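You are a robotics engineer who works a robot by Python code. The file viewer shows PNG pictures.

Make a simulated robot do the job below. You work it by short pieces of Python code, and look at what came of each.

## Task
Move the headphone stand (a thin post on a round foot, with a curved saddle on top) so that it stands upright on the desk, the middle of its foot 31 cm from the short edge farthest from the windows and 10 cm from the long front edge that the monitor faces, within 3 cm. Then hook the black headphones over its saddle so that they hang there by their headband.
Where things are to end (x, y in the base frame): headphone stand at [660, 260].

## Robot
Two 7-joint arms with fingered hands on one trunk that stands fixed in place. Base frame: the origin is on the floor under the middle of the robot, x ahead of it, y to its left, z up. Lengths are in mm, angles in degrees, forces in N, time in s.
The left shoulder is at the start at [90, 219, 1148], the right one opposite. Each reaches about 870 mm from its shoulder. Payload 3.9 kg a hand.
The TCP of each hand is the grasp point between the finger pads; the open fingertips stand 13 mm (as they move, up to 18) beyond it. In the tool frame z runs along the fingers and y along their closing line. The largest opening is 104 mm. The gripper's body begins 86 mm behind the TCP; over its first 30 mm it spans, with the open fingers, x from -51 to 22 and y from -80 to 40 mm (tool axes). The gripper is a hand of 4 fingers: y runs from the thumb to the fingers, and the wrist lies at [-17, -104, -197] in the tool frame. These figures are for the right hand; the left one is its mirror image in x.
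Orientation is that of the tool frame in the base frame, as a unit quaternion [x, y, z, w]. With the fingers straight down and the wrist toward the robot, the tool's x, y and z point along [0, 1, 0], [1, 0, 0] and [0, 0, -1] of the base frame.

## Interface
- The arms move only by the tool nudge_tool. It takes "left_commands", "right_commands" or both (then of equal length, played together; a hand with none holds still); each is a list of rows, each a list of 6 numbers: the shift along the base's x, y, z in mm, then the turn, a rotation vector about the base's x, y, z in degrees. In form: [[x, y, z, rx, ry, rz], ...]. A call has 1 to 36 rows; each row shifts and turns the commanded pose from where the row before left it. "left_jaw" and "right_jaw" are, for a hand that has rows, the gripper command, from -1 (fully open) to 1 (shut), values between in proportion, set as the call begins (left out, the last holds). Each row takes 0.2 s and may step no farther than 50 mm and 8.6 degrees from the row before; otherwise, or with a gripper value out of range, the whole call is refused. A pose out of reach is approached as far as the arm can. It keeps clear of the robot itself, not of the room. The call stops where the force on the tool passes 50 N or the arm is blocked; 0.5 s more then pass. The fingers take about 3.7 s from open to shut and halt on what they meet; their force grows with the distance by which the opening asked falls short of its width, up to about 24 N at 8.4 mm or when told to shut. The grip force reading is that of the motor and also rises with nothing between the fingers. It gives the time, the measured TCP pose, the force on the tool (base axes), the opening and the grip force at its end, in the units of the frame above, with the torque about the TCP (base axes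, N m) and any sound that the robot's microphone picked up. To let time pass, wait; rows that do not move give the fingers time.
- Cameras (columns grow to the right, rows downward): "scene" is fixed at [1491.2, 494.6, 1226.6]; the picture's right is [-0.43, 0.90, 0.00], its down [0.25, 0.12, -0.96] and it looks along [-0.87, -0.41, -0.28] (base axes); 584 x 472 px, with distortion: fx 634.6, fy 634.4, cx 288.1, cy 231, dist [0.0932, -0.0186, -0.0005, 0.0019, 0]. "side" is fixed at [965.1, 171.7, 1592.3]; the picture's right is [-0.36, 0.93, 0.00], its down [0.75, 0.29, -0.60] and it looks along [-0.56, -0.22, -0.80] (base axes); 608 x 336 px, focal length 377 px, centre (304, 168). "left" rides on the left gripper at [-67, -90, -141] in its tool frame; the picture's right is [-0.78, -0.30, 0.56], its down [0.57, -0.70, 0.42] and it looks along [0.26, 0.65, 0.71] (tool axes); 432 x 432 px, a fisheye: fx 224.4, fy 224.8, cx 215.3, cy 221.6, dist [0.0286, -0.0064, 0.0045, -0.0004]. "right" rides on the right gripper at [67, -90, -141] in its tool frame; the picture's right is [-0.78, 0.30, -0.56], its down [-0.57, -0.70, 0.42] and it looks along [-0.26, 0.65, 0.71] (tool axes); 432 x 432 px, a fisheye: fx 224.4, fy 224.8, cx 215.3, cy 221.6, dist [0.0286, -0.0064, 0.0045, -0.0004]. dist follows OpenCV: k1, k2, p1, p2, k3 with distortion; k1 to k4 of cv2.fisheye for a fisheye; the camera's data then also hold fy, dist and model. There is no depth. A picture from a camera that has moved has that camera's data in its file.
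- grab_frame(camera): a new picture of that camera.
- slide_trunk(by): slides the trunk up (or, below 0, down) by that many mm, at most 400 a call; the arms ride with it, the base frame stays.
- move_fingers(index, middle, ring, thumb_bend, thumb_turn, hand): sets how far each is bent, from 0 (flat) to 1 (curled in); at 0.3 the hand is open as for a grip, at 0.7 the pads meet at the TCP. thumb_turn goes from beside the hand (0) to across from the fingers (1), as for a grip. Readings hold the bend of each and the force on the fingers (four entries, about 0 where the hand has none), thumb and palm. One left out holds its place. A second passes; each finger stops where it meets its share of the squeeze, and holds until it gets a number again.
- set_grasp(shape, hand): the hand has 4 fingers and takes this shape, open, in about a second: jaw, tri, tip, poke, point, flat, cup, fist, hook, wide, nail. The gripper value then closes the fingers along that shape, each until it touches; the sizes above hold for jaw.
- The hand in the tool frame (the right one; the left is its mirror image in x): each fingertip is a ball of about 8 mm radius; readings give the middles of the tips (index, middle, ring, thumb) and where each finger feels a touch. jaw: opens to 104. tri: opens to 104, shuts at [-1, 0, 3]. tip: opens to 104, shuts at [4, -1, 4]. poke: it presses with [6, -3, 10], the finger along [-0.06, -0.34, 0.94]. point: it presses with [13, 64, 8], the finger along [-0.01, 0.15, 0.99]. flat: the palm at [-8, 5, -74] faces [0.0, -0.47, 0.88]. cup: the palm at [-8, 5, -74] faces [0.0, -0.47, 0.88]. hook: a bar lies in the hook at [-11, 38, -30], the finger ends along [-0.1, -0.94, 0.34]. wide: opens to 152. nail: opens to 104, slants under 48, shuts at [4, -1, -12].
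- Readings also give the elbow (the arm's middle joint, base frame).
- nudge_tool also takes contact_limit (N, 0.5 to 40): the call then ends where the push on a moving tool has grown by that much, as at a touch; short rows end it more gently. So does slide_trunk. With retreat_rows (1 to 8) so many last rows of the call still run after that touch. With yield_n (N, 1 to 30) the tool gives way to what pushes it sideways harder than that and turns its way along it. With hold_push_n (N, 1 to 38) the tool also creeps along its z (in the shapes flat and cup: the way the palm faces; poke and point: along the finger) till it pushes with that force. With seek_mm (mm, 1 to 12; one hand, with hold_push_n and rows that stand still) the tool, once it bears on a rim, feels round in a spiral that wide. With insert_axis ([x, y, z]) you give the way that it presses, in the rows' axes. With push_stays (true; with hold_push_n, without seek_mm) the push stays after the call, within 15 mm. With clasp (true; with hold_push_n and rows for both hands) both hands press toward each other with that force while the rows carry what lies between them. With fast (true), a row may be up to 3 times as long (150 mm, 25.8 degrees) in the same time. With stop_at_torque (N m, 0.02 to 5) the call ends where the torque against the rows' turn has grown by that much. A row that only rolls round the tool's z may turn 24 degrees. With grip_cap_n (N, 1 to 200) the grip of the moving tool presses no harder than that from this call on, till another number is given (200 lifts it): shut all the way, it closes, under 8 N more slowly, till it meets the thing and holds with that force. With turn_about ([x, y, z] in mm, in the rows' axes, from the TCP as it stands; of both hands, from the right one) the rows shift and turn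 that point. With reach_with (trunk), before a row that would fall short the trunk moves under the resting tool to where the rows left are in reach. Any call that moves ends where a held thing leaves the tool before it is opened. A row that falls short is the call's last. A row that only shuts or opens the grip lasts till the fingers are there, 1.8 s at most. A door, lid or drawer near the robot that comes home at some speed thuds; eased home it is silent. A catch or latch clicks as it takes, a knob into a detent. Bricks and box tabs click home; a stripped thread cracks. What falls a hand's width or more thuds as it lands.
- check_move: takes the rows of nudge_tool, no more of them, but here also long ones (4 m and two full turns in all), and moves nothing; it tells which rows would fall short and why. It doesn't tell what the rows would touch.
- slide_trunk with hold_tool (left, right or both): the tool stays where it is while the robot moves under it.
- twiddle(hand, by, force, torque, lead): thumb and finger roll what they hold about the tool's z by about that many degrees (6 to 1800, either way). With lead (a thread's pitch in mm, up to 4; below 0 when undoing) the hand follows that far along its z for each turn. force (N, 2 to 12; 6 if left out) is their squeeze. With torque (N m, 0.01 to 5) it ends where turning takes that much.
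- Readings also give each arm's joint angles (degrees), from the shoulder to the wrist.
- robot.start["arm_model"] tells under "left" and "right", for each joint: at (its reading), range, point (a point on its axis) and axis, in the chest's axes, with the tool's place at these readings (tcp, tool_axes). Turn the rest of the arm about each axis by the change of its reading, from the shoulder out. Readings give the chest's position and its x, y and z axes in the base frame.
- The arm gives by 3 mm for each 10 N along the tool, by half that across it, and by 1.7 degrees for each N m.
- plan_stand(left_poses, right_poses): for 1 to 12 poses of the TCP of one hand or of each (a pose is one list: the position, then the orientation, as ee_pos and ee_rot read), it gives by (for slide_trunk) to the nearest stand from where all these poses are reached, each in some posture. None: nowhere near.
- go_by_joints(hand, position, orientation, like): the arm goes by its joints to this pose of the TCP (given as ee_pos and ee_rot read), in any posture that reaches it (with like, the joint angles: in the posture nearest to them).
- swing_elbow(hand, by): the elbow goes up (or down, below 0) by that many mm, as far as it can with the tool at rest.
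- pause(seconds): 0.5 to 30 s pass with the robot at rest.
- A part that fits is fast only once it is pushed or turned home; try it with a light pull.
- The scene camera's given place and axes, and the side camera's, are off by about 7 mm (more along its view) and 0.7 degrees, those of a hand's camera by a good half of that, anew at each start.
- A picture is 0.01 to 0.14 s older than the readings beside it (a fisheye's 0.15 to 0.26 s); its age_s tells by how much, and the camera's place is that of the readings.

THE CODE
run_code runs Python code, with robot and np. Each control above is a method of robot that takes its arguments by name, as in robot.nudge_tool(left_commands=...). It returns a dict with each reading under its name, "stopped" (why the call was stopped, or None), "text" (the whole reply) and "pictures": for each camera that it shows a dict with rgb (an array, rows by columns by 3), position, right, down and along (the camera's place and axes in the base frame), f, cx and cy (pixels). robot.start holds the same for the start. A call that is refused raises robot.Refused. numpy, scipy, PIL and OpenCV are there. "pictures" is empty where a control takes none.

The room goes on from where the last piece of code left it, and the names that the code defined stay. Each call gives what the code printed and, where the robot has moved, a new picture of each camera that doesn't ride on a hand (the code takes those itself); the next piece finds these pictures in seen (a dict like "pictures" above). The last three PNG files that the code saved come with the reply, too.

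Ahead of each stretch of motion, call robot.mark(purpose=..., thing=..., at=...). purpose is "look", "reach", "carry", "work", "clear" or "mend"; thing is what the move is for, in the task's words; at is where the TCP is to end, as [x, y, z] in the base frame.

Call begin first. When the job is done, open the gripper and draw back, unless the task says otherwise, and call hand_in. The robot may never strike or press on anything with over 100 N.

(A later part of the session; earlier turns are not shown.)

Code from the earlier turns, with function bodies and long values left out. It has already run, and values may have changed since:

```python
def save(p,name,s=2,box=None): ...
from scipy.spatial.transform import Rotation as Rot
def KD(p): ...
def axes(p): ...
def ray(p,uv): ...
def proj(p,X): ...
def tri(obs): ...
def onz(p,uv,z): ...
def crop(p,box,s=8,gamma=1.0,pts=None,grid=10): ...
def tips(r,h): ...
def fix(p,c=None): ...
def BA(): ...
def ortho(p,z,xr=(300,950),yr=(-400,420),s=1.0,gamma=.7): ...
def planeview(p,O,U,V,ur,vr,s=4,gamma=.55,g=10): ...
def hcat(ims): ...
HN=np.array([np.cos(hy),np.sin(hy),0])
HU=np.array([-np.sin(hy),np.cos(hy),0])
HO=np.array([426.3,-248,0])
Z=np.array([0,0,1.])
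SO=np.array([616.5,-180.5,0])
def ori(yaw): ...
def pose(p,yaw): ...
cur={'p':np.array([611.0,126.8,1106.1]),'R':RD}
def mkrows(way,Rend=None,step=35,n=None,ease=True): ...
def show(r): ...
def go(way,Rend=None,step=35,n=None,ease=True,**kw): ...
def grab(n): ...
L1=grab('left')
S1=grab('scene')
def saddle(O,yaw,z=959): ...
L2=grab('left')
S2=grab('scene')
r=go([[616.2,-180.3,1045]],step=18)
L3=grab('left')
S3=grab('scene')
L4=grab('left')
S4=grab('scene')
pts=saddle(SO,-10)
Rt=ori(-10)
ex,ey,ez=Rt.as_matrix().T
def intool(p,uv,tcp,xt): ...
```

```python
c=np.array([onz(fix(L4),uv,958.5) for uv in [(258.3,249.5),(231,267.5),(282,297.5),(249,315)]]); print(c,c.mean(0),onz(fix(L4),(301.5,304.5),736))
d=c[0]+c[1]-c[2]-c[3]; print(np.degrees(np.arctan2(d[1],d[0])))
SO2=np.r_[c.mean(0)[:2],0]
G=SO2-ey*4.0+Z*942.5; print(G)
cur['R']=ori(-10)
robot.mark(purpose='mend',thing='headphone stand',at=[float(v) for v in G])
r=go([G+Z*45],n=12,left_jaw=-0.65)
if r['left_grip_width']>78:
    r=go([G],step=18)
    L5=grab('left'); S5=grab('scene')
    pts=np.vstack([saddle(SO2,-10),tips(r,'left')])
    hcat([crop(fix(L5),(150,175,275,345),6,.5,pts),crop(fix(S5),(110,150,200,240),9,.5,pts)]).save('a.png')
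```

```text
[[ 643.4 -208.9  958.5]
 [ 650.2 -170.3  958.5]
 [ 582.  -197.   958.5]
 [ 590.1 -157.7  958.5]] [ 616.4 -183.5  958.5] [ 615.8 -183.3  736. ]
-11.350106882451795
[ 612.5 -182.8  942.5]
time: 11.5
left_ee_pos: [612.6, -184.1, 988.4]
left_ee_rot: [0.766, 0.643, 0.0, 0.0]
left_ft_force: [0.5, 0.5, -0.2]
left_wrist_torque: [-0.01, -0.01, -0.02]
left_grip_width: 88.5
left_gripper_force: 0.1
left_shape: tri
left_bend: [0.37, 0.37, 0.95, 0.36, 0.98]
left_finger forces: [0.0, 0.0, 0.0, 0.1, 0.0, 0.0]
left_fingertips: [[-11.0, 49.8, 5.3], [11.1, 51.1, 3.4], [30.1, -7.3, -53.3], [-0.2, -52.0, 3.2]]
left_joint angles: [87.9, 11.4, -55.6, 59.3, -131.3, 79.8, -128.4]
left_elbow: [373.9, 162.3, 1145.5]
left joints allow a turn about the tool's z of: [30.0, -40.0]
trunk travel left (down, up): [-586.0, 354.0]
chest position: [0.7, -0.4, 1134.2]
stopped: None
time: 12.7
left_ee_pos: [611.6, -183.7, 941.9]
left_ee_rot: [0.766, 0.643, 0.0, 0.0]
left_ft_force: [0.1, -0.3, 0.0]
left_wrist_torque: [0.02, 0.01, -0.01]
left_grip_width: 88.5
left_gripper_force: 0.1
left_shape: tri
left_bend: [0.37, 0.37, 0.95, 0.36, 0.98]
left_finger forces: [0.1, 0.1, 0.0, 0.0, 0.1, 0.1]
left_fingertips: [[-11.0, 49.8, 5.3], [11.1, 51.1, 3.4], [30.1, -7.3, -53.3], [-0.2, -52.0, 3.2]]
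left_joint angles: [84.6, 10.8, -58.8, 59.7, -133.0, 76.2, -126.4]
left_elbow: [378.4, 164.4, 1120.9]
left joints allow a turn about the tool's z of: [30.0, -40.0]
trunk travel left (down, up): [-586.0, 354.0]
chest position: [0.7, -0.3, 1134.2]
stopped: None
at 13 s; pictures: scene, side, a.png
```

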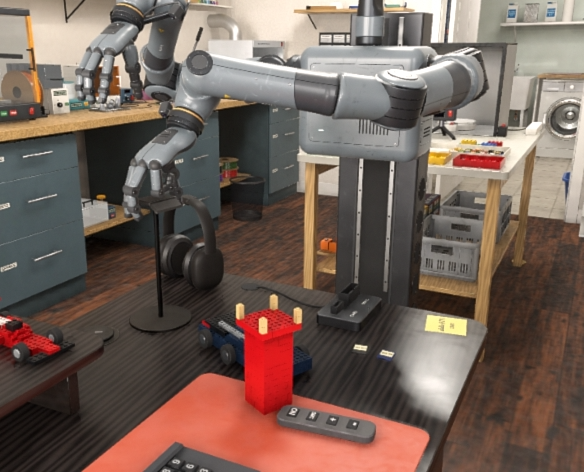

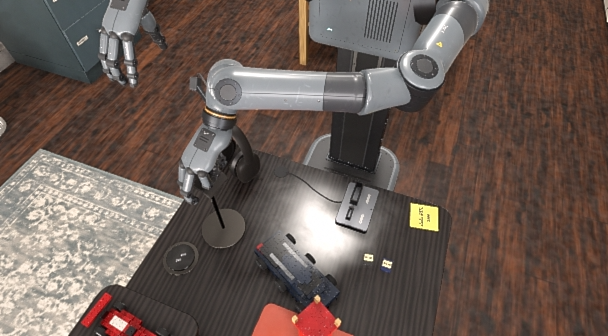

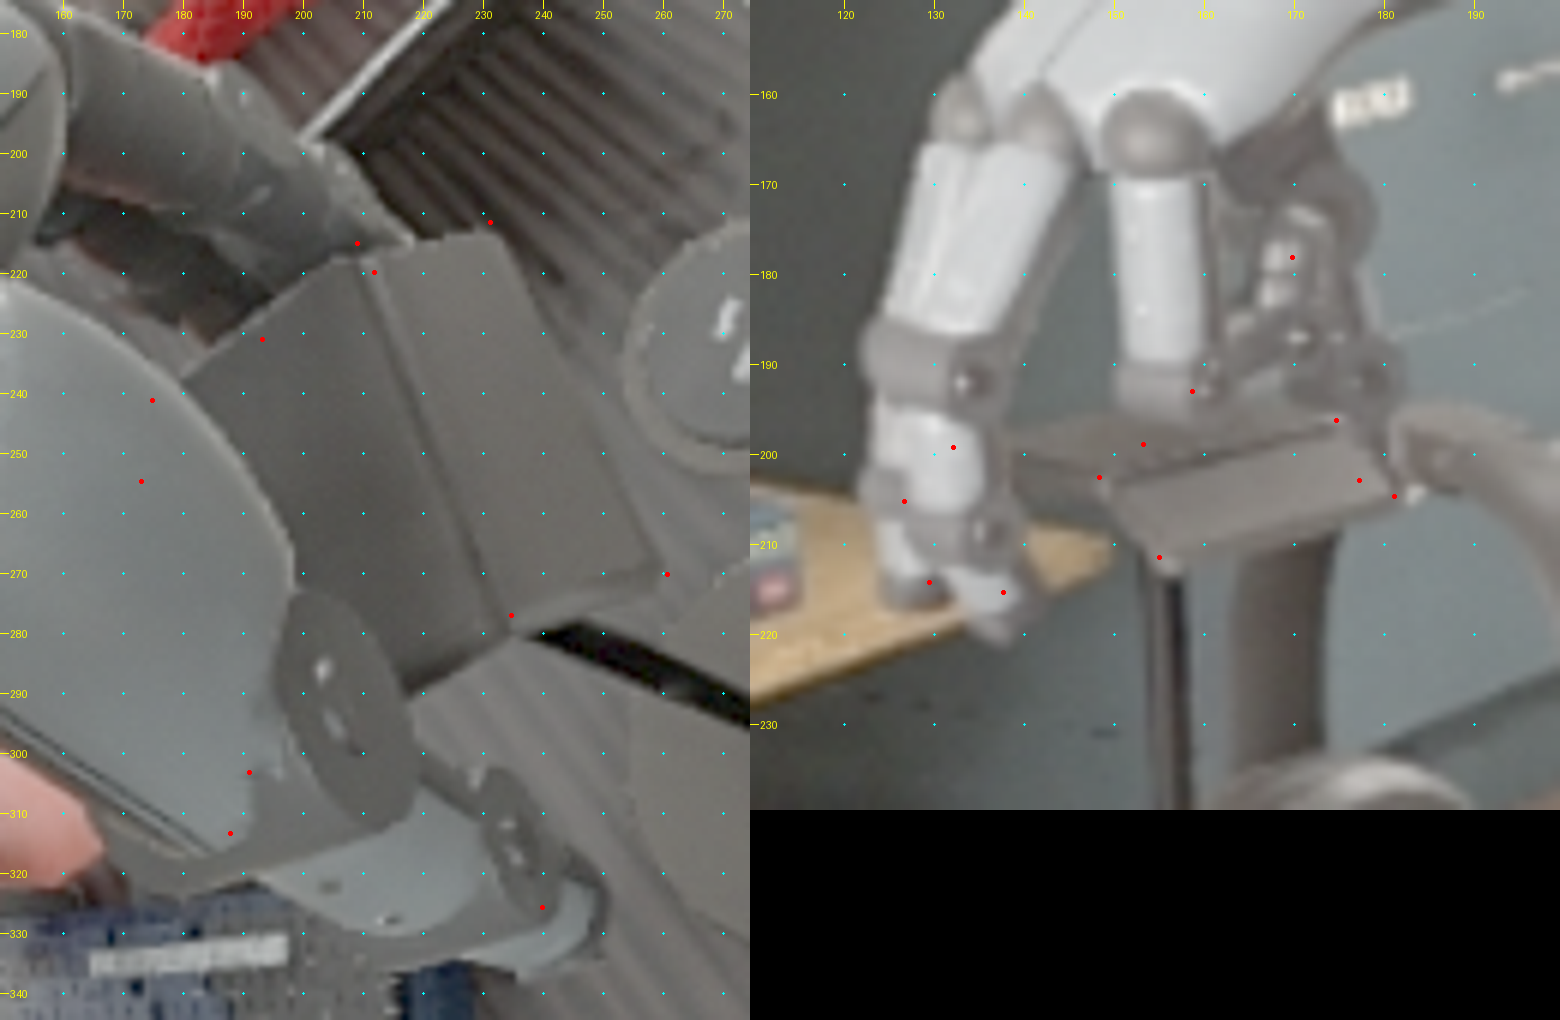

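```python
r=robot.nudge_tool(left_commands=[[0]*6],left_jaw=1); show(r)
L6=grab('left'); S6=grab('scene')
pts=np.vstack([saddle(SO2,-10),tips(r,'left')])
hcat([crop(fix(L6),(150,175,335,345),5,.5,pts),crop(fix(S6),(110,150,200,340),6,.5,pts)]).save('a.png')
```

```text
time: 17.0
left_ee_pos: [613.0, -183.4, 942.3]
left_ee_rot: [0.766, 0.643, 0.001, 0.0]
left_ft_force: [-0.1, 0.5, -0.9]
left_mean force: [0.14, 0.06, -0.1]
left_wrist_torque: [-0.05, -0.1, -0.05]
left_grip_width: 42.0
left_gripper_force: 23.8
left_shape: tri
left_bend: [0.5, 0.57, 1.0, 0.54, 1.0]
left_finger forces: [13.6, 13.6, 0.0, 0.0, 26.3, 0.0]
left_fingertips: [[-9.3, 33.8, 3.6], [10.6, 25.8, 2.7], [30.0, -5.7, -62.5], [0.0, -26.3, 1.8]]
left_touch: [[-11.0, 34.6, -10.4], [11.6, 34.6, -11.3], -, [1.0, -26.7, -12.1]]
left_joint angles: [84.5, 10.9, -58.9, 60.1, -133.1, 76.2, -126.1]
left_elbow: [375.8, 166.3, 1126.1]
left joints allow a turn about the tool's z of: [30.0, -40.0]
trunk travel left (down, up): [-586.0, 354.0]
chest position: [1.3, -0.3, 1133.6]
stopped: None
at 17 s; pictures: scene, side, a.png
```

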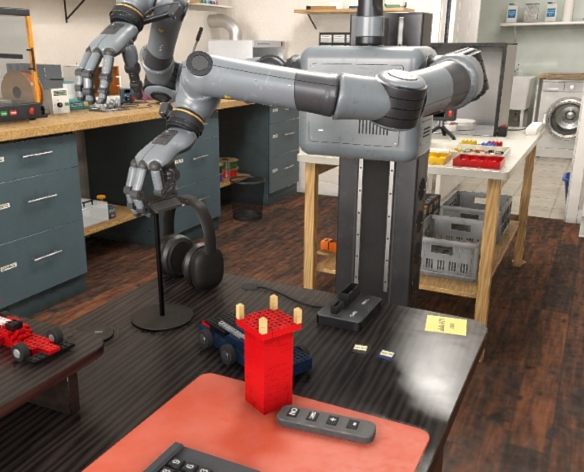

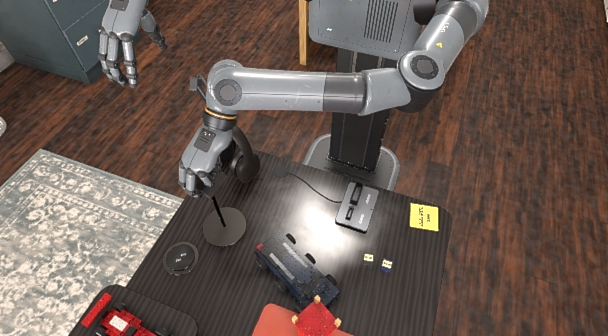

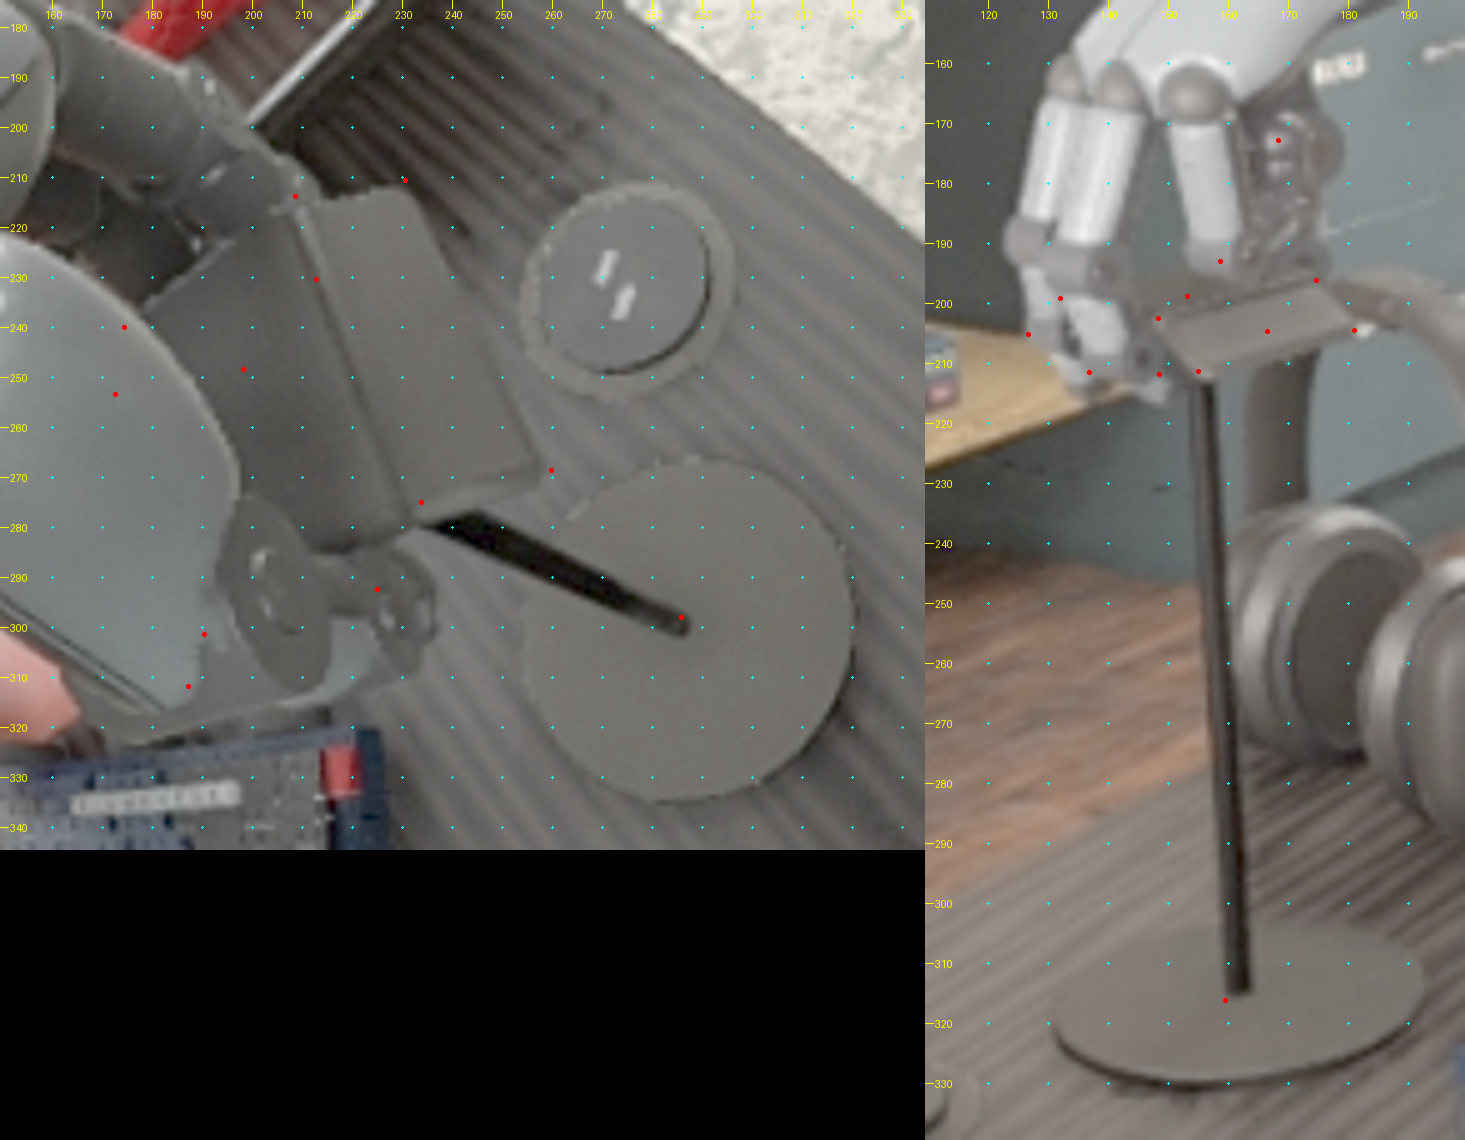

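```python
robot.mark(purpose='carry',thing='headphone stand',at=[656,261,943])
rows=[[0,0,v,0,0,0] for v in (3,5,7,10,13,16,16,12,8)]
r=robot.nudge_tool(left_commands=rows); show(r)
cur['p']=cur['p']+Z*90 if not r['stopped'] else np.array(r['left_ee_pos'])
L7=grab('left'); S7=grab('scene'); D7=grab('side'); R7=grab('right')
pts=np.vstack([saddle(SO2,-10,959+90),tips(r,'left')])
hcat([crop(fix(L7),(150,175,335,345),5,.5,pts),crop(fix(S7),(110,100,200,310),5,.5,pts)]).save('a.png')
hcat([crop(fix(D7),(160,150,260,270),7,.5,pts),crop(fix(R7),(50,150,150,270),7,.5,pts)]).save('b.png')
```

```text
time: 20.0
left_ee_pos: [611.7, -182.7, 1032.5]
left_ee_rot: [0.766, 0.643, 0.0, -0.001]
left_ft_force: [-1.0, -1.1, -5.6]
left_wrist_torque: [-0.01, -0.01, 0.01]
left_grip_width: 41.9
left_gripper_force: 23.9
left_shape: tri
left_bend: [0.51, 0.57, 1.0, 0.54, 1.0]
left_finger forces: [12.8, 13.7, 0.0, 0.0, 25.9, 0.1]
left_fingertips: [[-10.6, 33.0, 2.9], [10.6, 25.8, 2.7], [30.0, -3.6, -64.4], [0.5, -23.8, 2.2]]
left_touch: [[-10.9, 34.8, -12.6], [10.5, 34.8, -10.7], -, [0.2, -26.1, -14.6]]
left_joint angles: [92.1, 12.0, -53.4, 57.9, -128.8, 82.7, -130.4]
left_elbow: [377.3, 160.6, 1165.5]
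left joints allow a turn about the tool's z of: [30.0, -40.0]
trunk travel left (down, up): [-586.0, 354.0]
chest position: [1.3, -0.3, 1133.4]
stopped: None
at 20 s; pictures: scene, side, a.png, b.png
```

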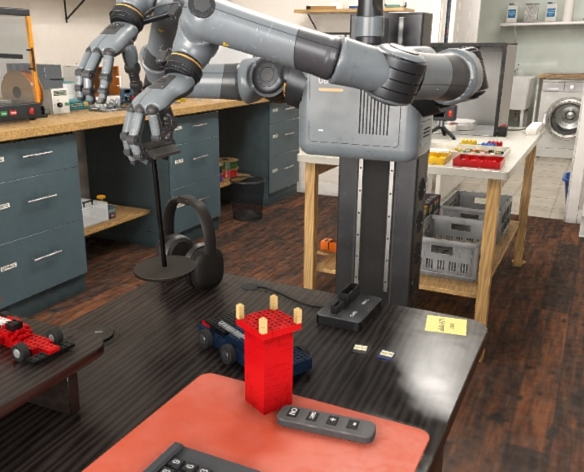

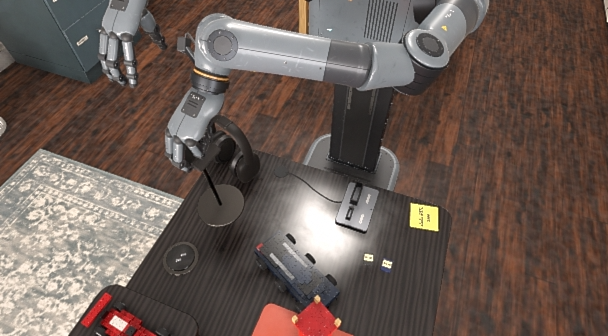

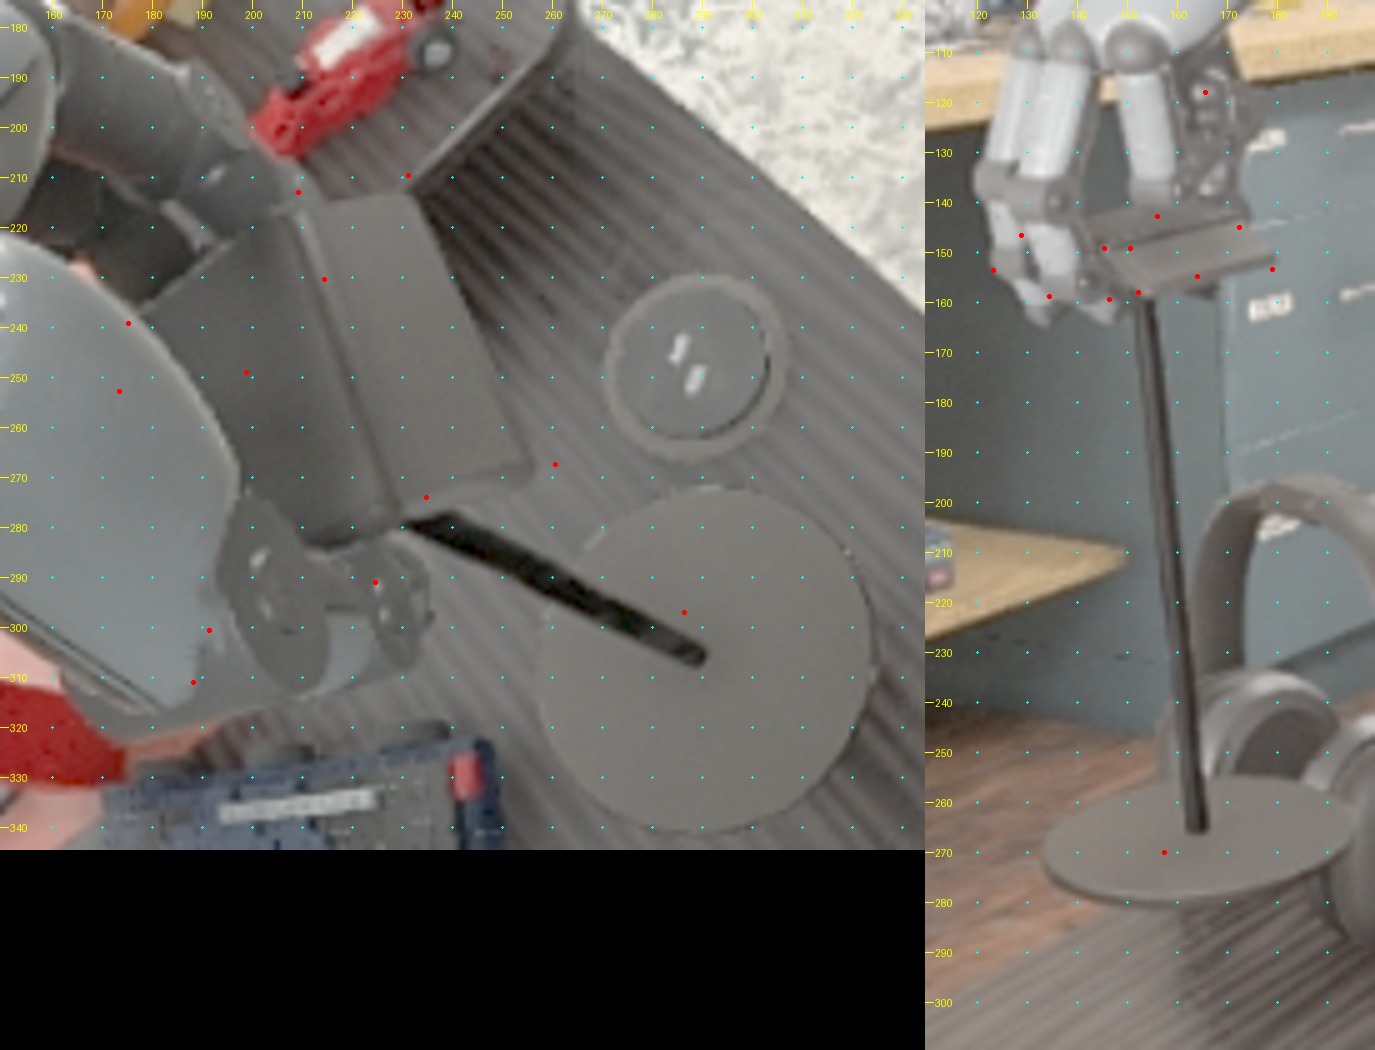

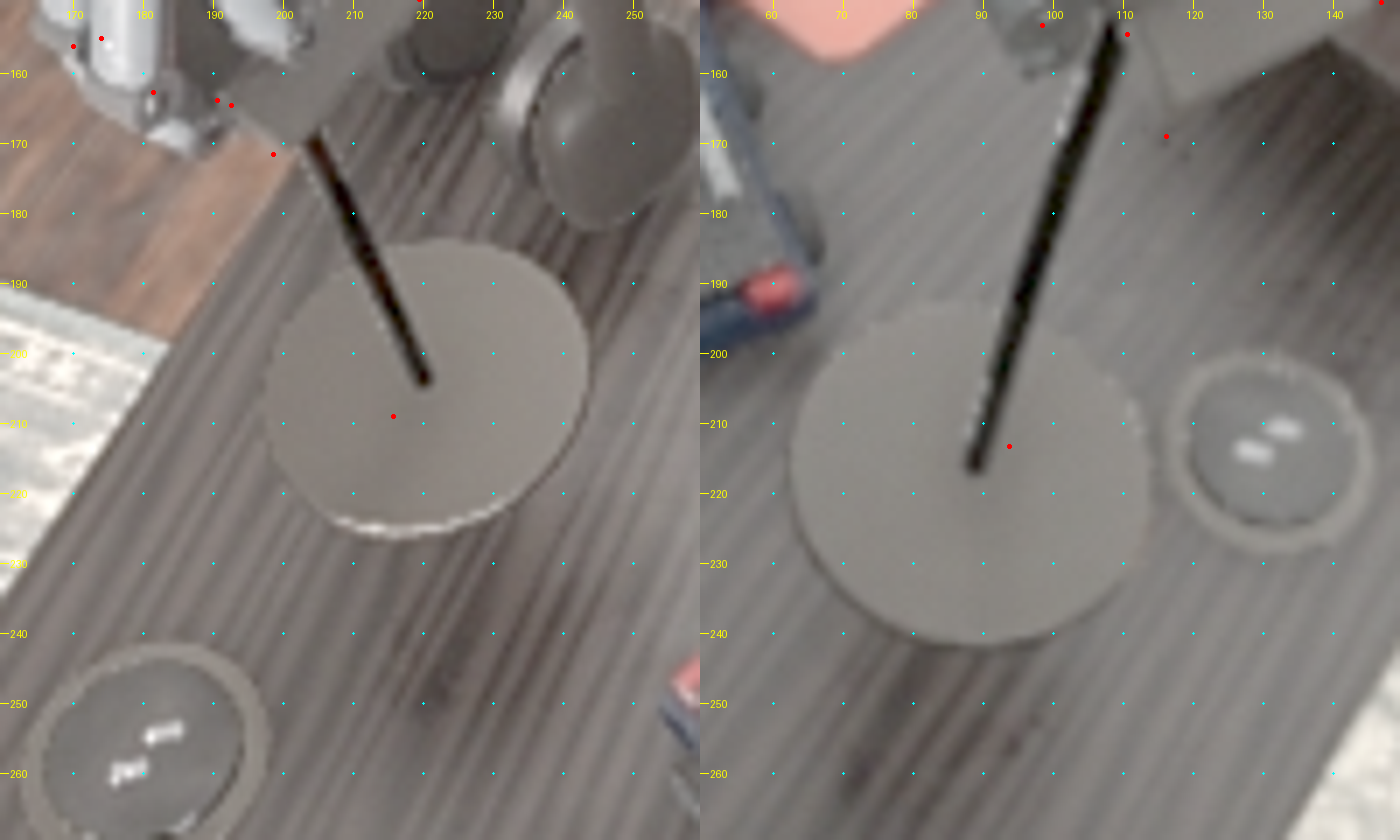

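```python
B,e=tri([(fix(L7),(289,305.8)),(fix(S7),(163.8,265.3)),(fix(D7),(220,203.8)),(fix(R7),(88.7,216))]); print(B,e)
tcp=np.array(r['left_ee_pos']); Rm=Rot.from_quat(r['left_ee_rot'])
top_t=np.array([0,4.3,-17.]); B_t=Rm.inv().apply(B-tcp); ax_t=(top_t-B_t)/np.linalg.norm(top_t-B_t); print(B_t,np.round(ax_t,3).tolist(),np.linalg.norm(top_t-B_t))
def level(R,ax_t):
    a=R.apply(ax_t); v=np.cross(a,Z); return Rot.from_rotvec(v/np.linalg.norm(v)*np.arcsin(np.linalg.norm(v)))*R
Rp=level(ori(-10),ax_t)
TP=np.array([660,260,736.])-Rp.apply(B_t); print(TP,np.degrees((Rp*ori(-10).inv()).as_rotvec()))
robot.mark(purpose='carry',thing='headphone stand',at=[float(v) for v in TP])
r=go([[608,0,1040],[618,200,1038],[655,260,1020],TP+Z*22],Rp,step=30)
L8=grab('left'); S8=grab('scene'); D8=grab('side')
tcp=np.array(r['left_ee_pos']); Rm=Rot.from_quat(r['left_ee_rot'])
pts=np.array([tcp+Rm.apply(B_t),tcp+Rm.apply(top_t),[660,260,729]])
hcat([crop(fix(L8),(150,175,335,345),5,.5,pts),crop(fix(S8),(340,180,450,410),5,.6,pts)]).save('a.png')
```

```text
[ 602.  -179.4  830.6] [1.1, 0.6, 0.7, 0.8]
[  1.3  -9.8 202. ] [-0.006, 0.064, -0.998] 219.41270376481148
[656.8 260.5 938.2] [-1.  -3.6  0. ]
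time: 26.0
left_ee_pos: [655.8, 260.2, 958.8]
left_ee_rot: [0.767, 0.641, 0.018, 0.024]
left_ft_force: [-0.1, 0.3, -5.0]
left_wrist_torque: [-0.01, 0.02, -0.01]
left_grip_width: 41.8
left_gripper_force: 24.0
left_shape: tri
left_bend: [0.51, 0.57, 1.0, 0.55, 1.0]
left_finger forces: [12.5, 13.5, 0.0, 0.0, 25.5, 0.1]
left_fingertips: [[-10.6, 33.0, 2.9], [10.6, 25.8, 2.7], [30.0, -3.6, -64.4], [0.9, -24.8, 2.5]]
left_touch: [[-11.2, 35.1, -13.2], [11.1, 35.3, -9.9], -, [0.8, -27.0, -14.7]]
left_joint angles: [50.3, 70.1, -37.5, 87.0, -108.1, 60.5, -164.8]
left_elbow: [246.7, 460.7, 1106.5]
left joints allow a turn about the tool's z of: [0.0, -150.0]
trunk travel left (down, up): [-586.0, 354.0]
chest position: [1.5, -0.1, 1132.8]
stopped: None
at 26 s; pictures: scene, side, a.png
```

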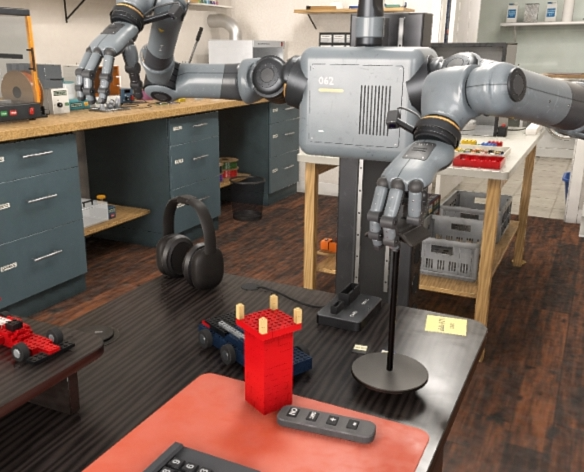

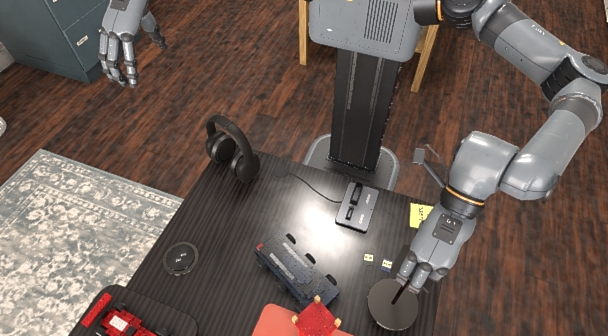

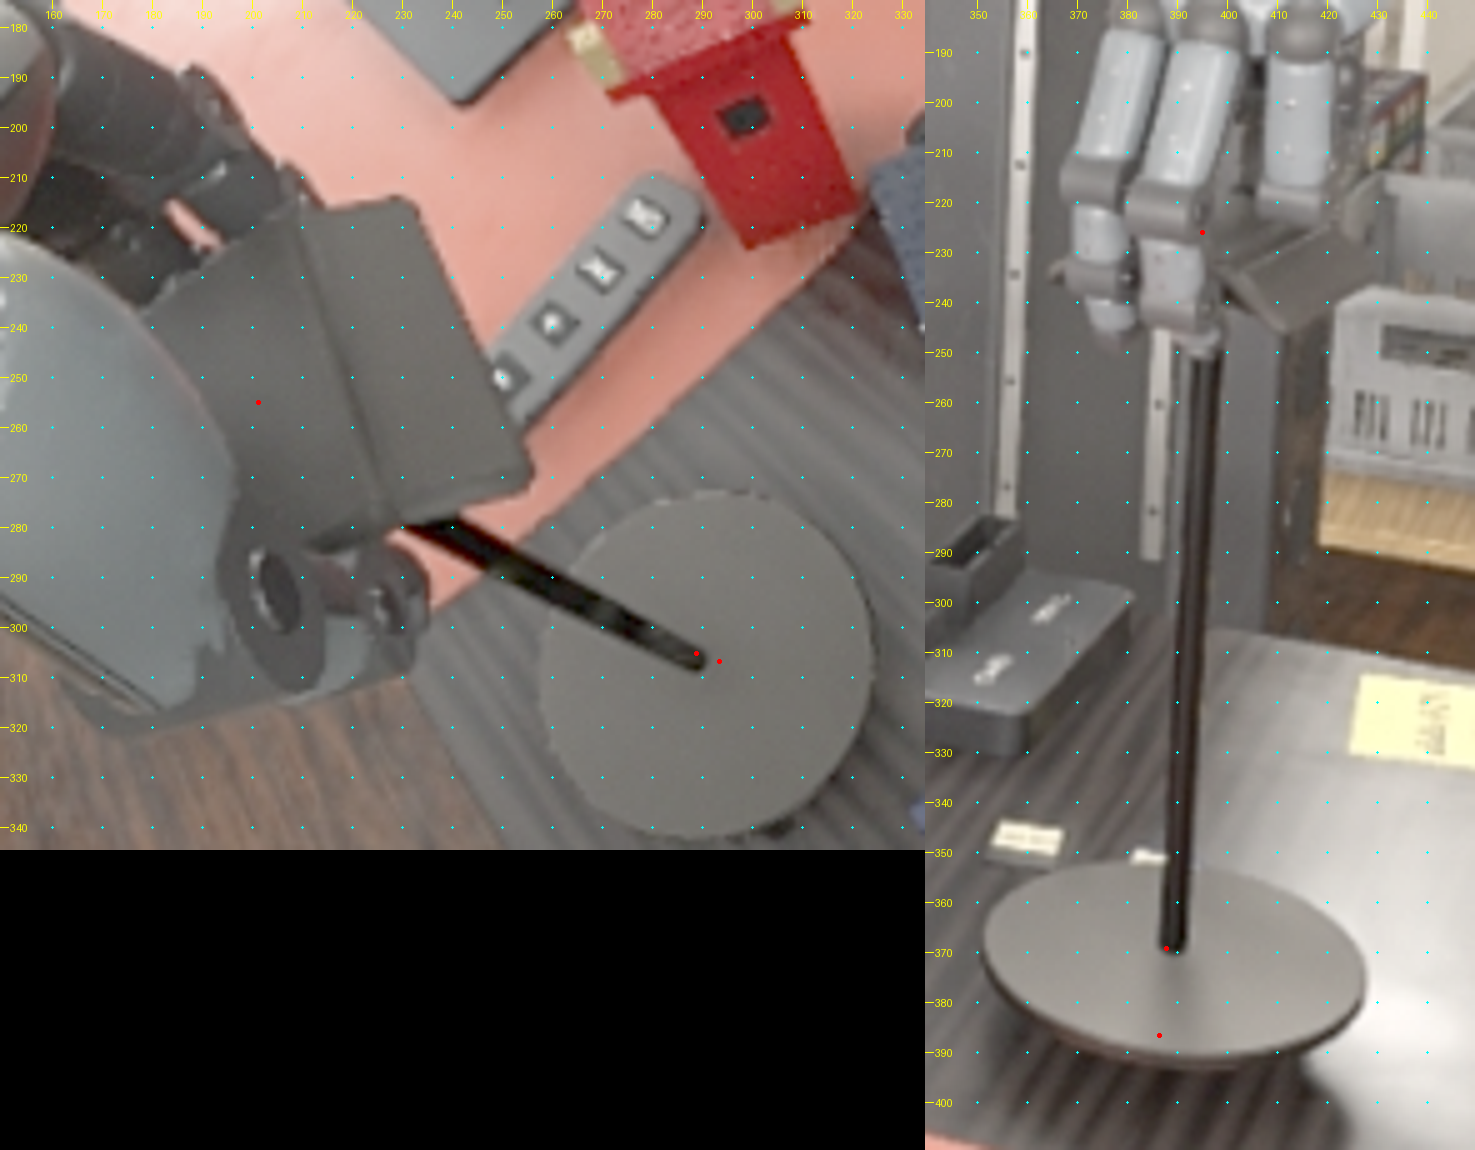

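```python
Rp2=Rot.from_euler('z',10,degrees=True)*Rp
TP=np.array([660.8,259.5,736.])-Rp2.apply(B_t)
rows,Pp=mkrows([TP+Z*7],Rp2,n=4,ease=False)
rows+=[[0,0,-2,0,0,0]]*7
r=robot.nudge_tool(left_commands=rows,contact_limit=5); show(r)
cur['p']=np.array(r['left_ee_pos']); cur['R']=Rot.from_quat(r['left_ee_rot'])
L8=grab('left'); S8=grab('scene'); D8=grab('side')
pts=np.vstack([saddle([660,260],0),[[660,260,729]]])
hcat([crop(fix(L8),(150,175,335,345),5,.5,pts),crop(fix(S8),(340,190,450,420),5,.6,pts)]).save('a.png')
```

```text
time: 28.4
left_ee_pos: [657.2, 258.2, 940.3]
left_ee_rot: [0.708, 0.706, 0.02, 0.026]
left_ft_force: [-1.0, -0.2, -4.6]
left_wrist_torque: [-0.02, 0.04, 0.02]
left_grip_width: 41.8
left_gripper_force: 24.1
left_shape: tri
left_bend: [0.51, 0.57, 1.0, 0.56, 1.0]
left_finger forces: [12.5, 13.6, 0.0, 0.0, 26.2, 0.1]
left_fingertips: [[-10.6, 33.0, 2.9], [10.9, 25.7, 3.5], [30.0, -3.6, -64.4], [-0.5, -23.3, 2.1]]
left_touch: [[-11.5, 35.1, -13.0], [11.3, 35.1, -11.6], -, [0.0, -27.4, -14.6]]
left_joint angles: [51.0, 69.1, -39.9, 89.6, -117.5, 62.3, -149.2]
left_elbow: [252.5, 456.9, 1105.8]
left joints allow a turn about the tool's z of: [10.0, -140.0]
trunk travel left (down, up): [-585.0, 355.0]
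chest position: [1.0, -0.2, 1132.8]
stopped in row 10 (left hand): the force on the tool changed by as much as was asked; the commanded pose now lies on the row's line, as far along as the tool got
stopped: stopped in row 10 (left hand): the force on the tool changed by as much as was asked; the commanded pose now lies on the row's line, as far along as the tool got
at 28 s; pictures: scene, side, a.png
```

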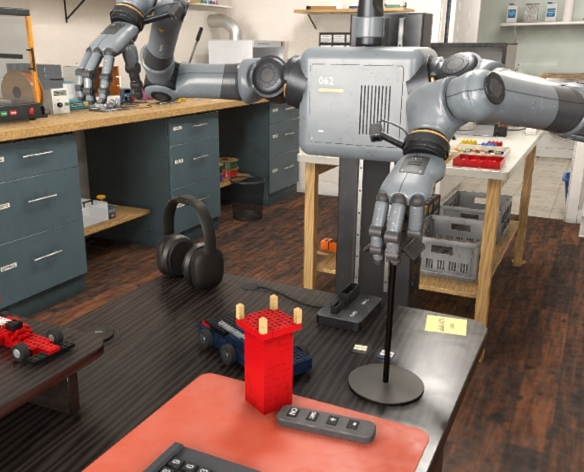

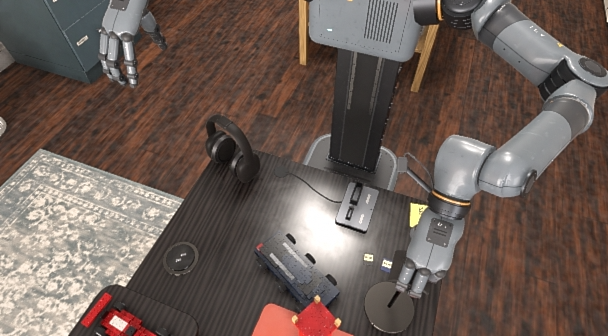

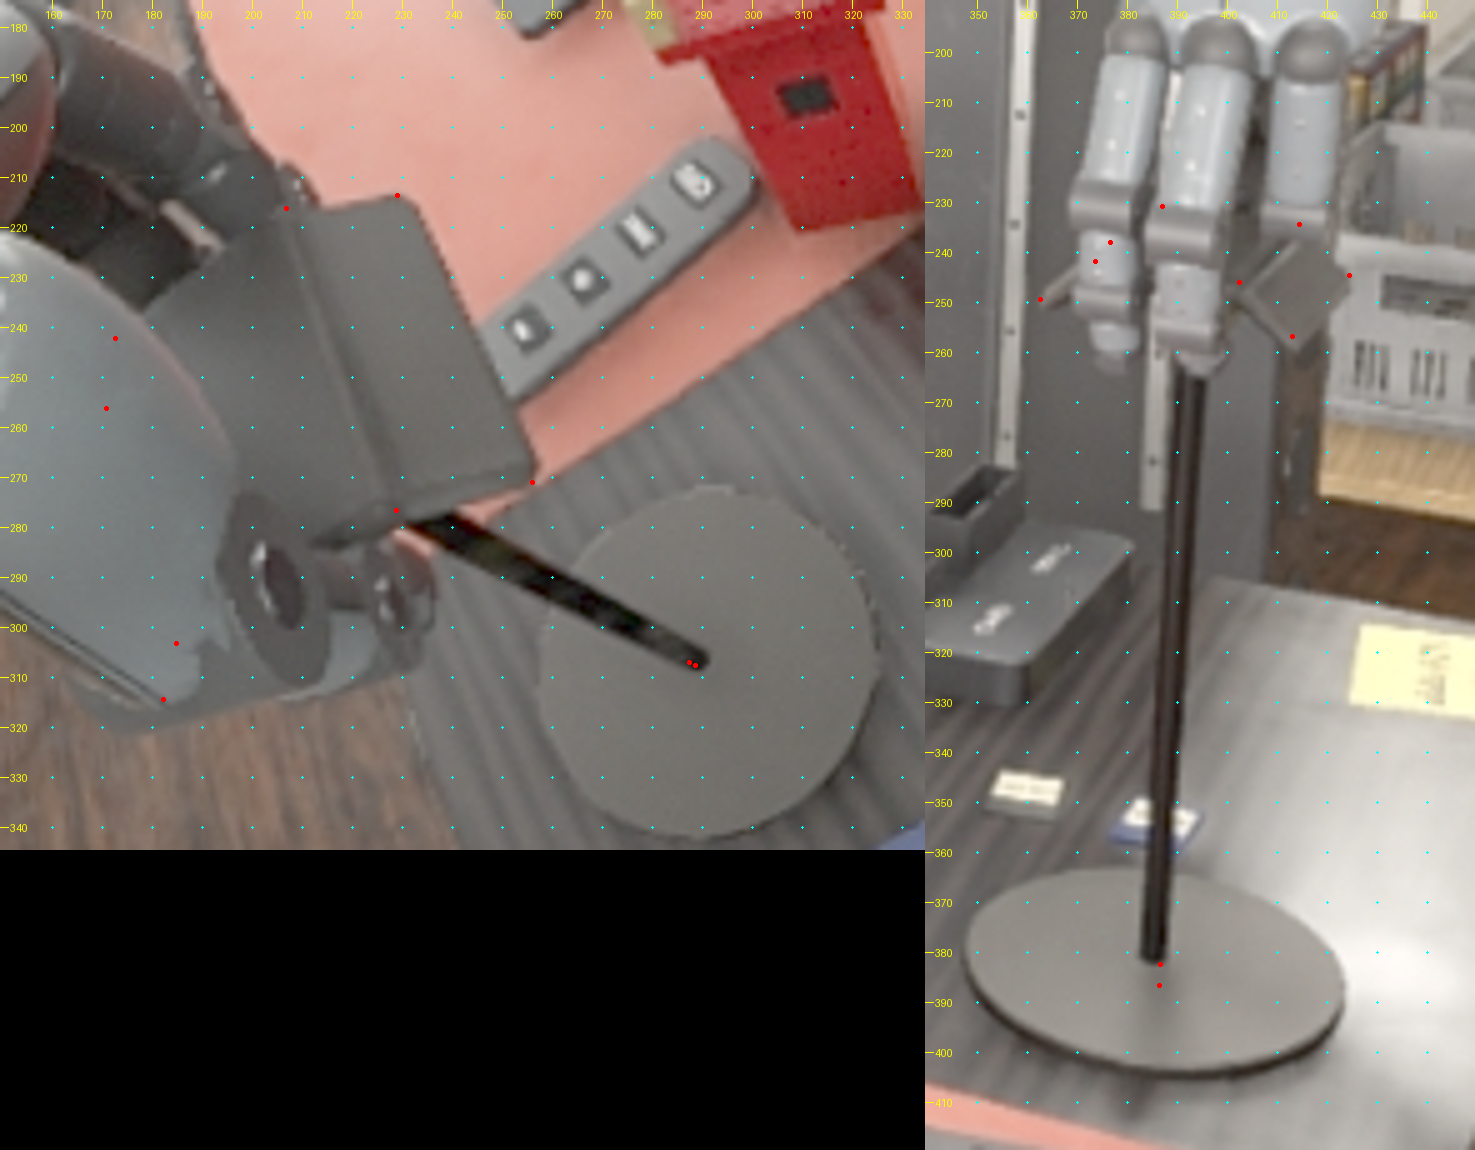

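```python
r=robot.nudge_tool(left_commands=[[0,0,-1.5,0,0,0]]); print(r['left_ee_pos'],r['left_ft_force'])
robot.mark(purpose='clear',thing='headphone stand',at=[657,258,1010])
r=robot.nudge_tool(left_commands=[[0]*6],left_jaw=-0.65); show(r)
cur['p']=np.array(r['left_ee_pos']); cur['R']=Rot.from_quat(r['left_ee_rot'])
L9=grab('left'); S9=grab('scene'); D9=grab('side'); R9=grab('right')
pts=np.vstack([saddle([660,260],0),tips(r,'left')])
hcat([crop(fix(L9),(150,175,335,345),5,.5,pts),crop(fix(S9),(340,190,450,420),5,.6,pts)]).save('a.png')
hcat([planeview(fix(S9),HO+HN*14,HU,Z,(-100,100),(700,940)),planeview(fix(R9),HO+Z*912,HU,HN,(-100,100),(-70,70))]).save('b.png')
```

```text
[657.3, 258.4, 940.2] [0.4, -1.3, -0.8]
time: 32.4
left_ee_pos: [658.2, 258.9, 938.5]
left_ee_rot: [0.708, 0.706, 0.019, 0.027]
left_ft_force: [-0.8, -0.1, 0.5]
left_mean force: [-0.12, -0.27, -1.07]
left_wrist_torque: [-0.06, 0.0, -0.04]
left_grip_width: 83.4
left_gripper_force: 0.0
left_shape: tri
left_bend: [0.38, 0.37, 0.95, 0.38, 0.99]
left_finger forces: [0.0, 0.1, 0.0, 0.0, 0.0, 0.0]
left_fingertips: [[-11.3, 50.1, 4.0], [10.6, 50.7, 4.1], [30.5, -6.7, -55.2], [-0.1, -51.0, 2.6]]
left_joint angles: [50.8, 69.1, -40.0, 89.4, -117.4, 62.0, -149.4]
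left_elbow: [249.6, 457.8, 1103.1]
left joints allow a turn about the tool's z of: [10.0, -140.0]
trunk travel left (down, up): [-585.0, 355.0]
chest position: [0.9, -0.3, 1132.1]
stopped: None
at 32 s; pictures: scene, side, a.png, b.png
```

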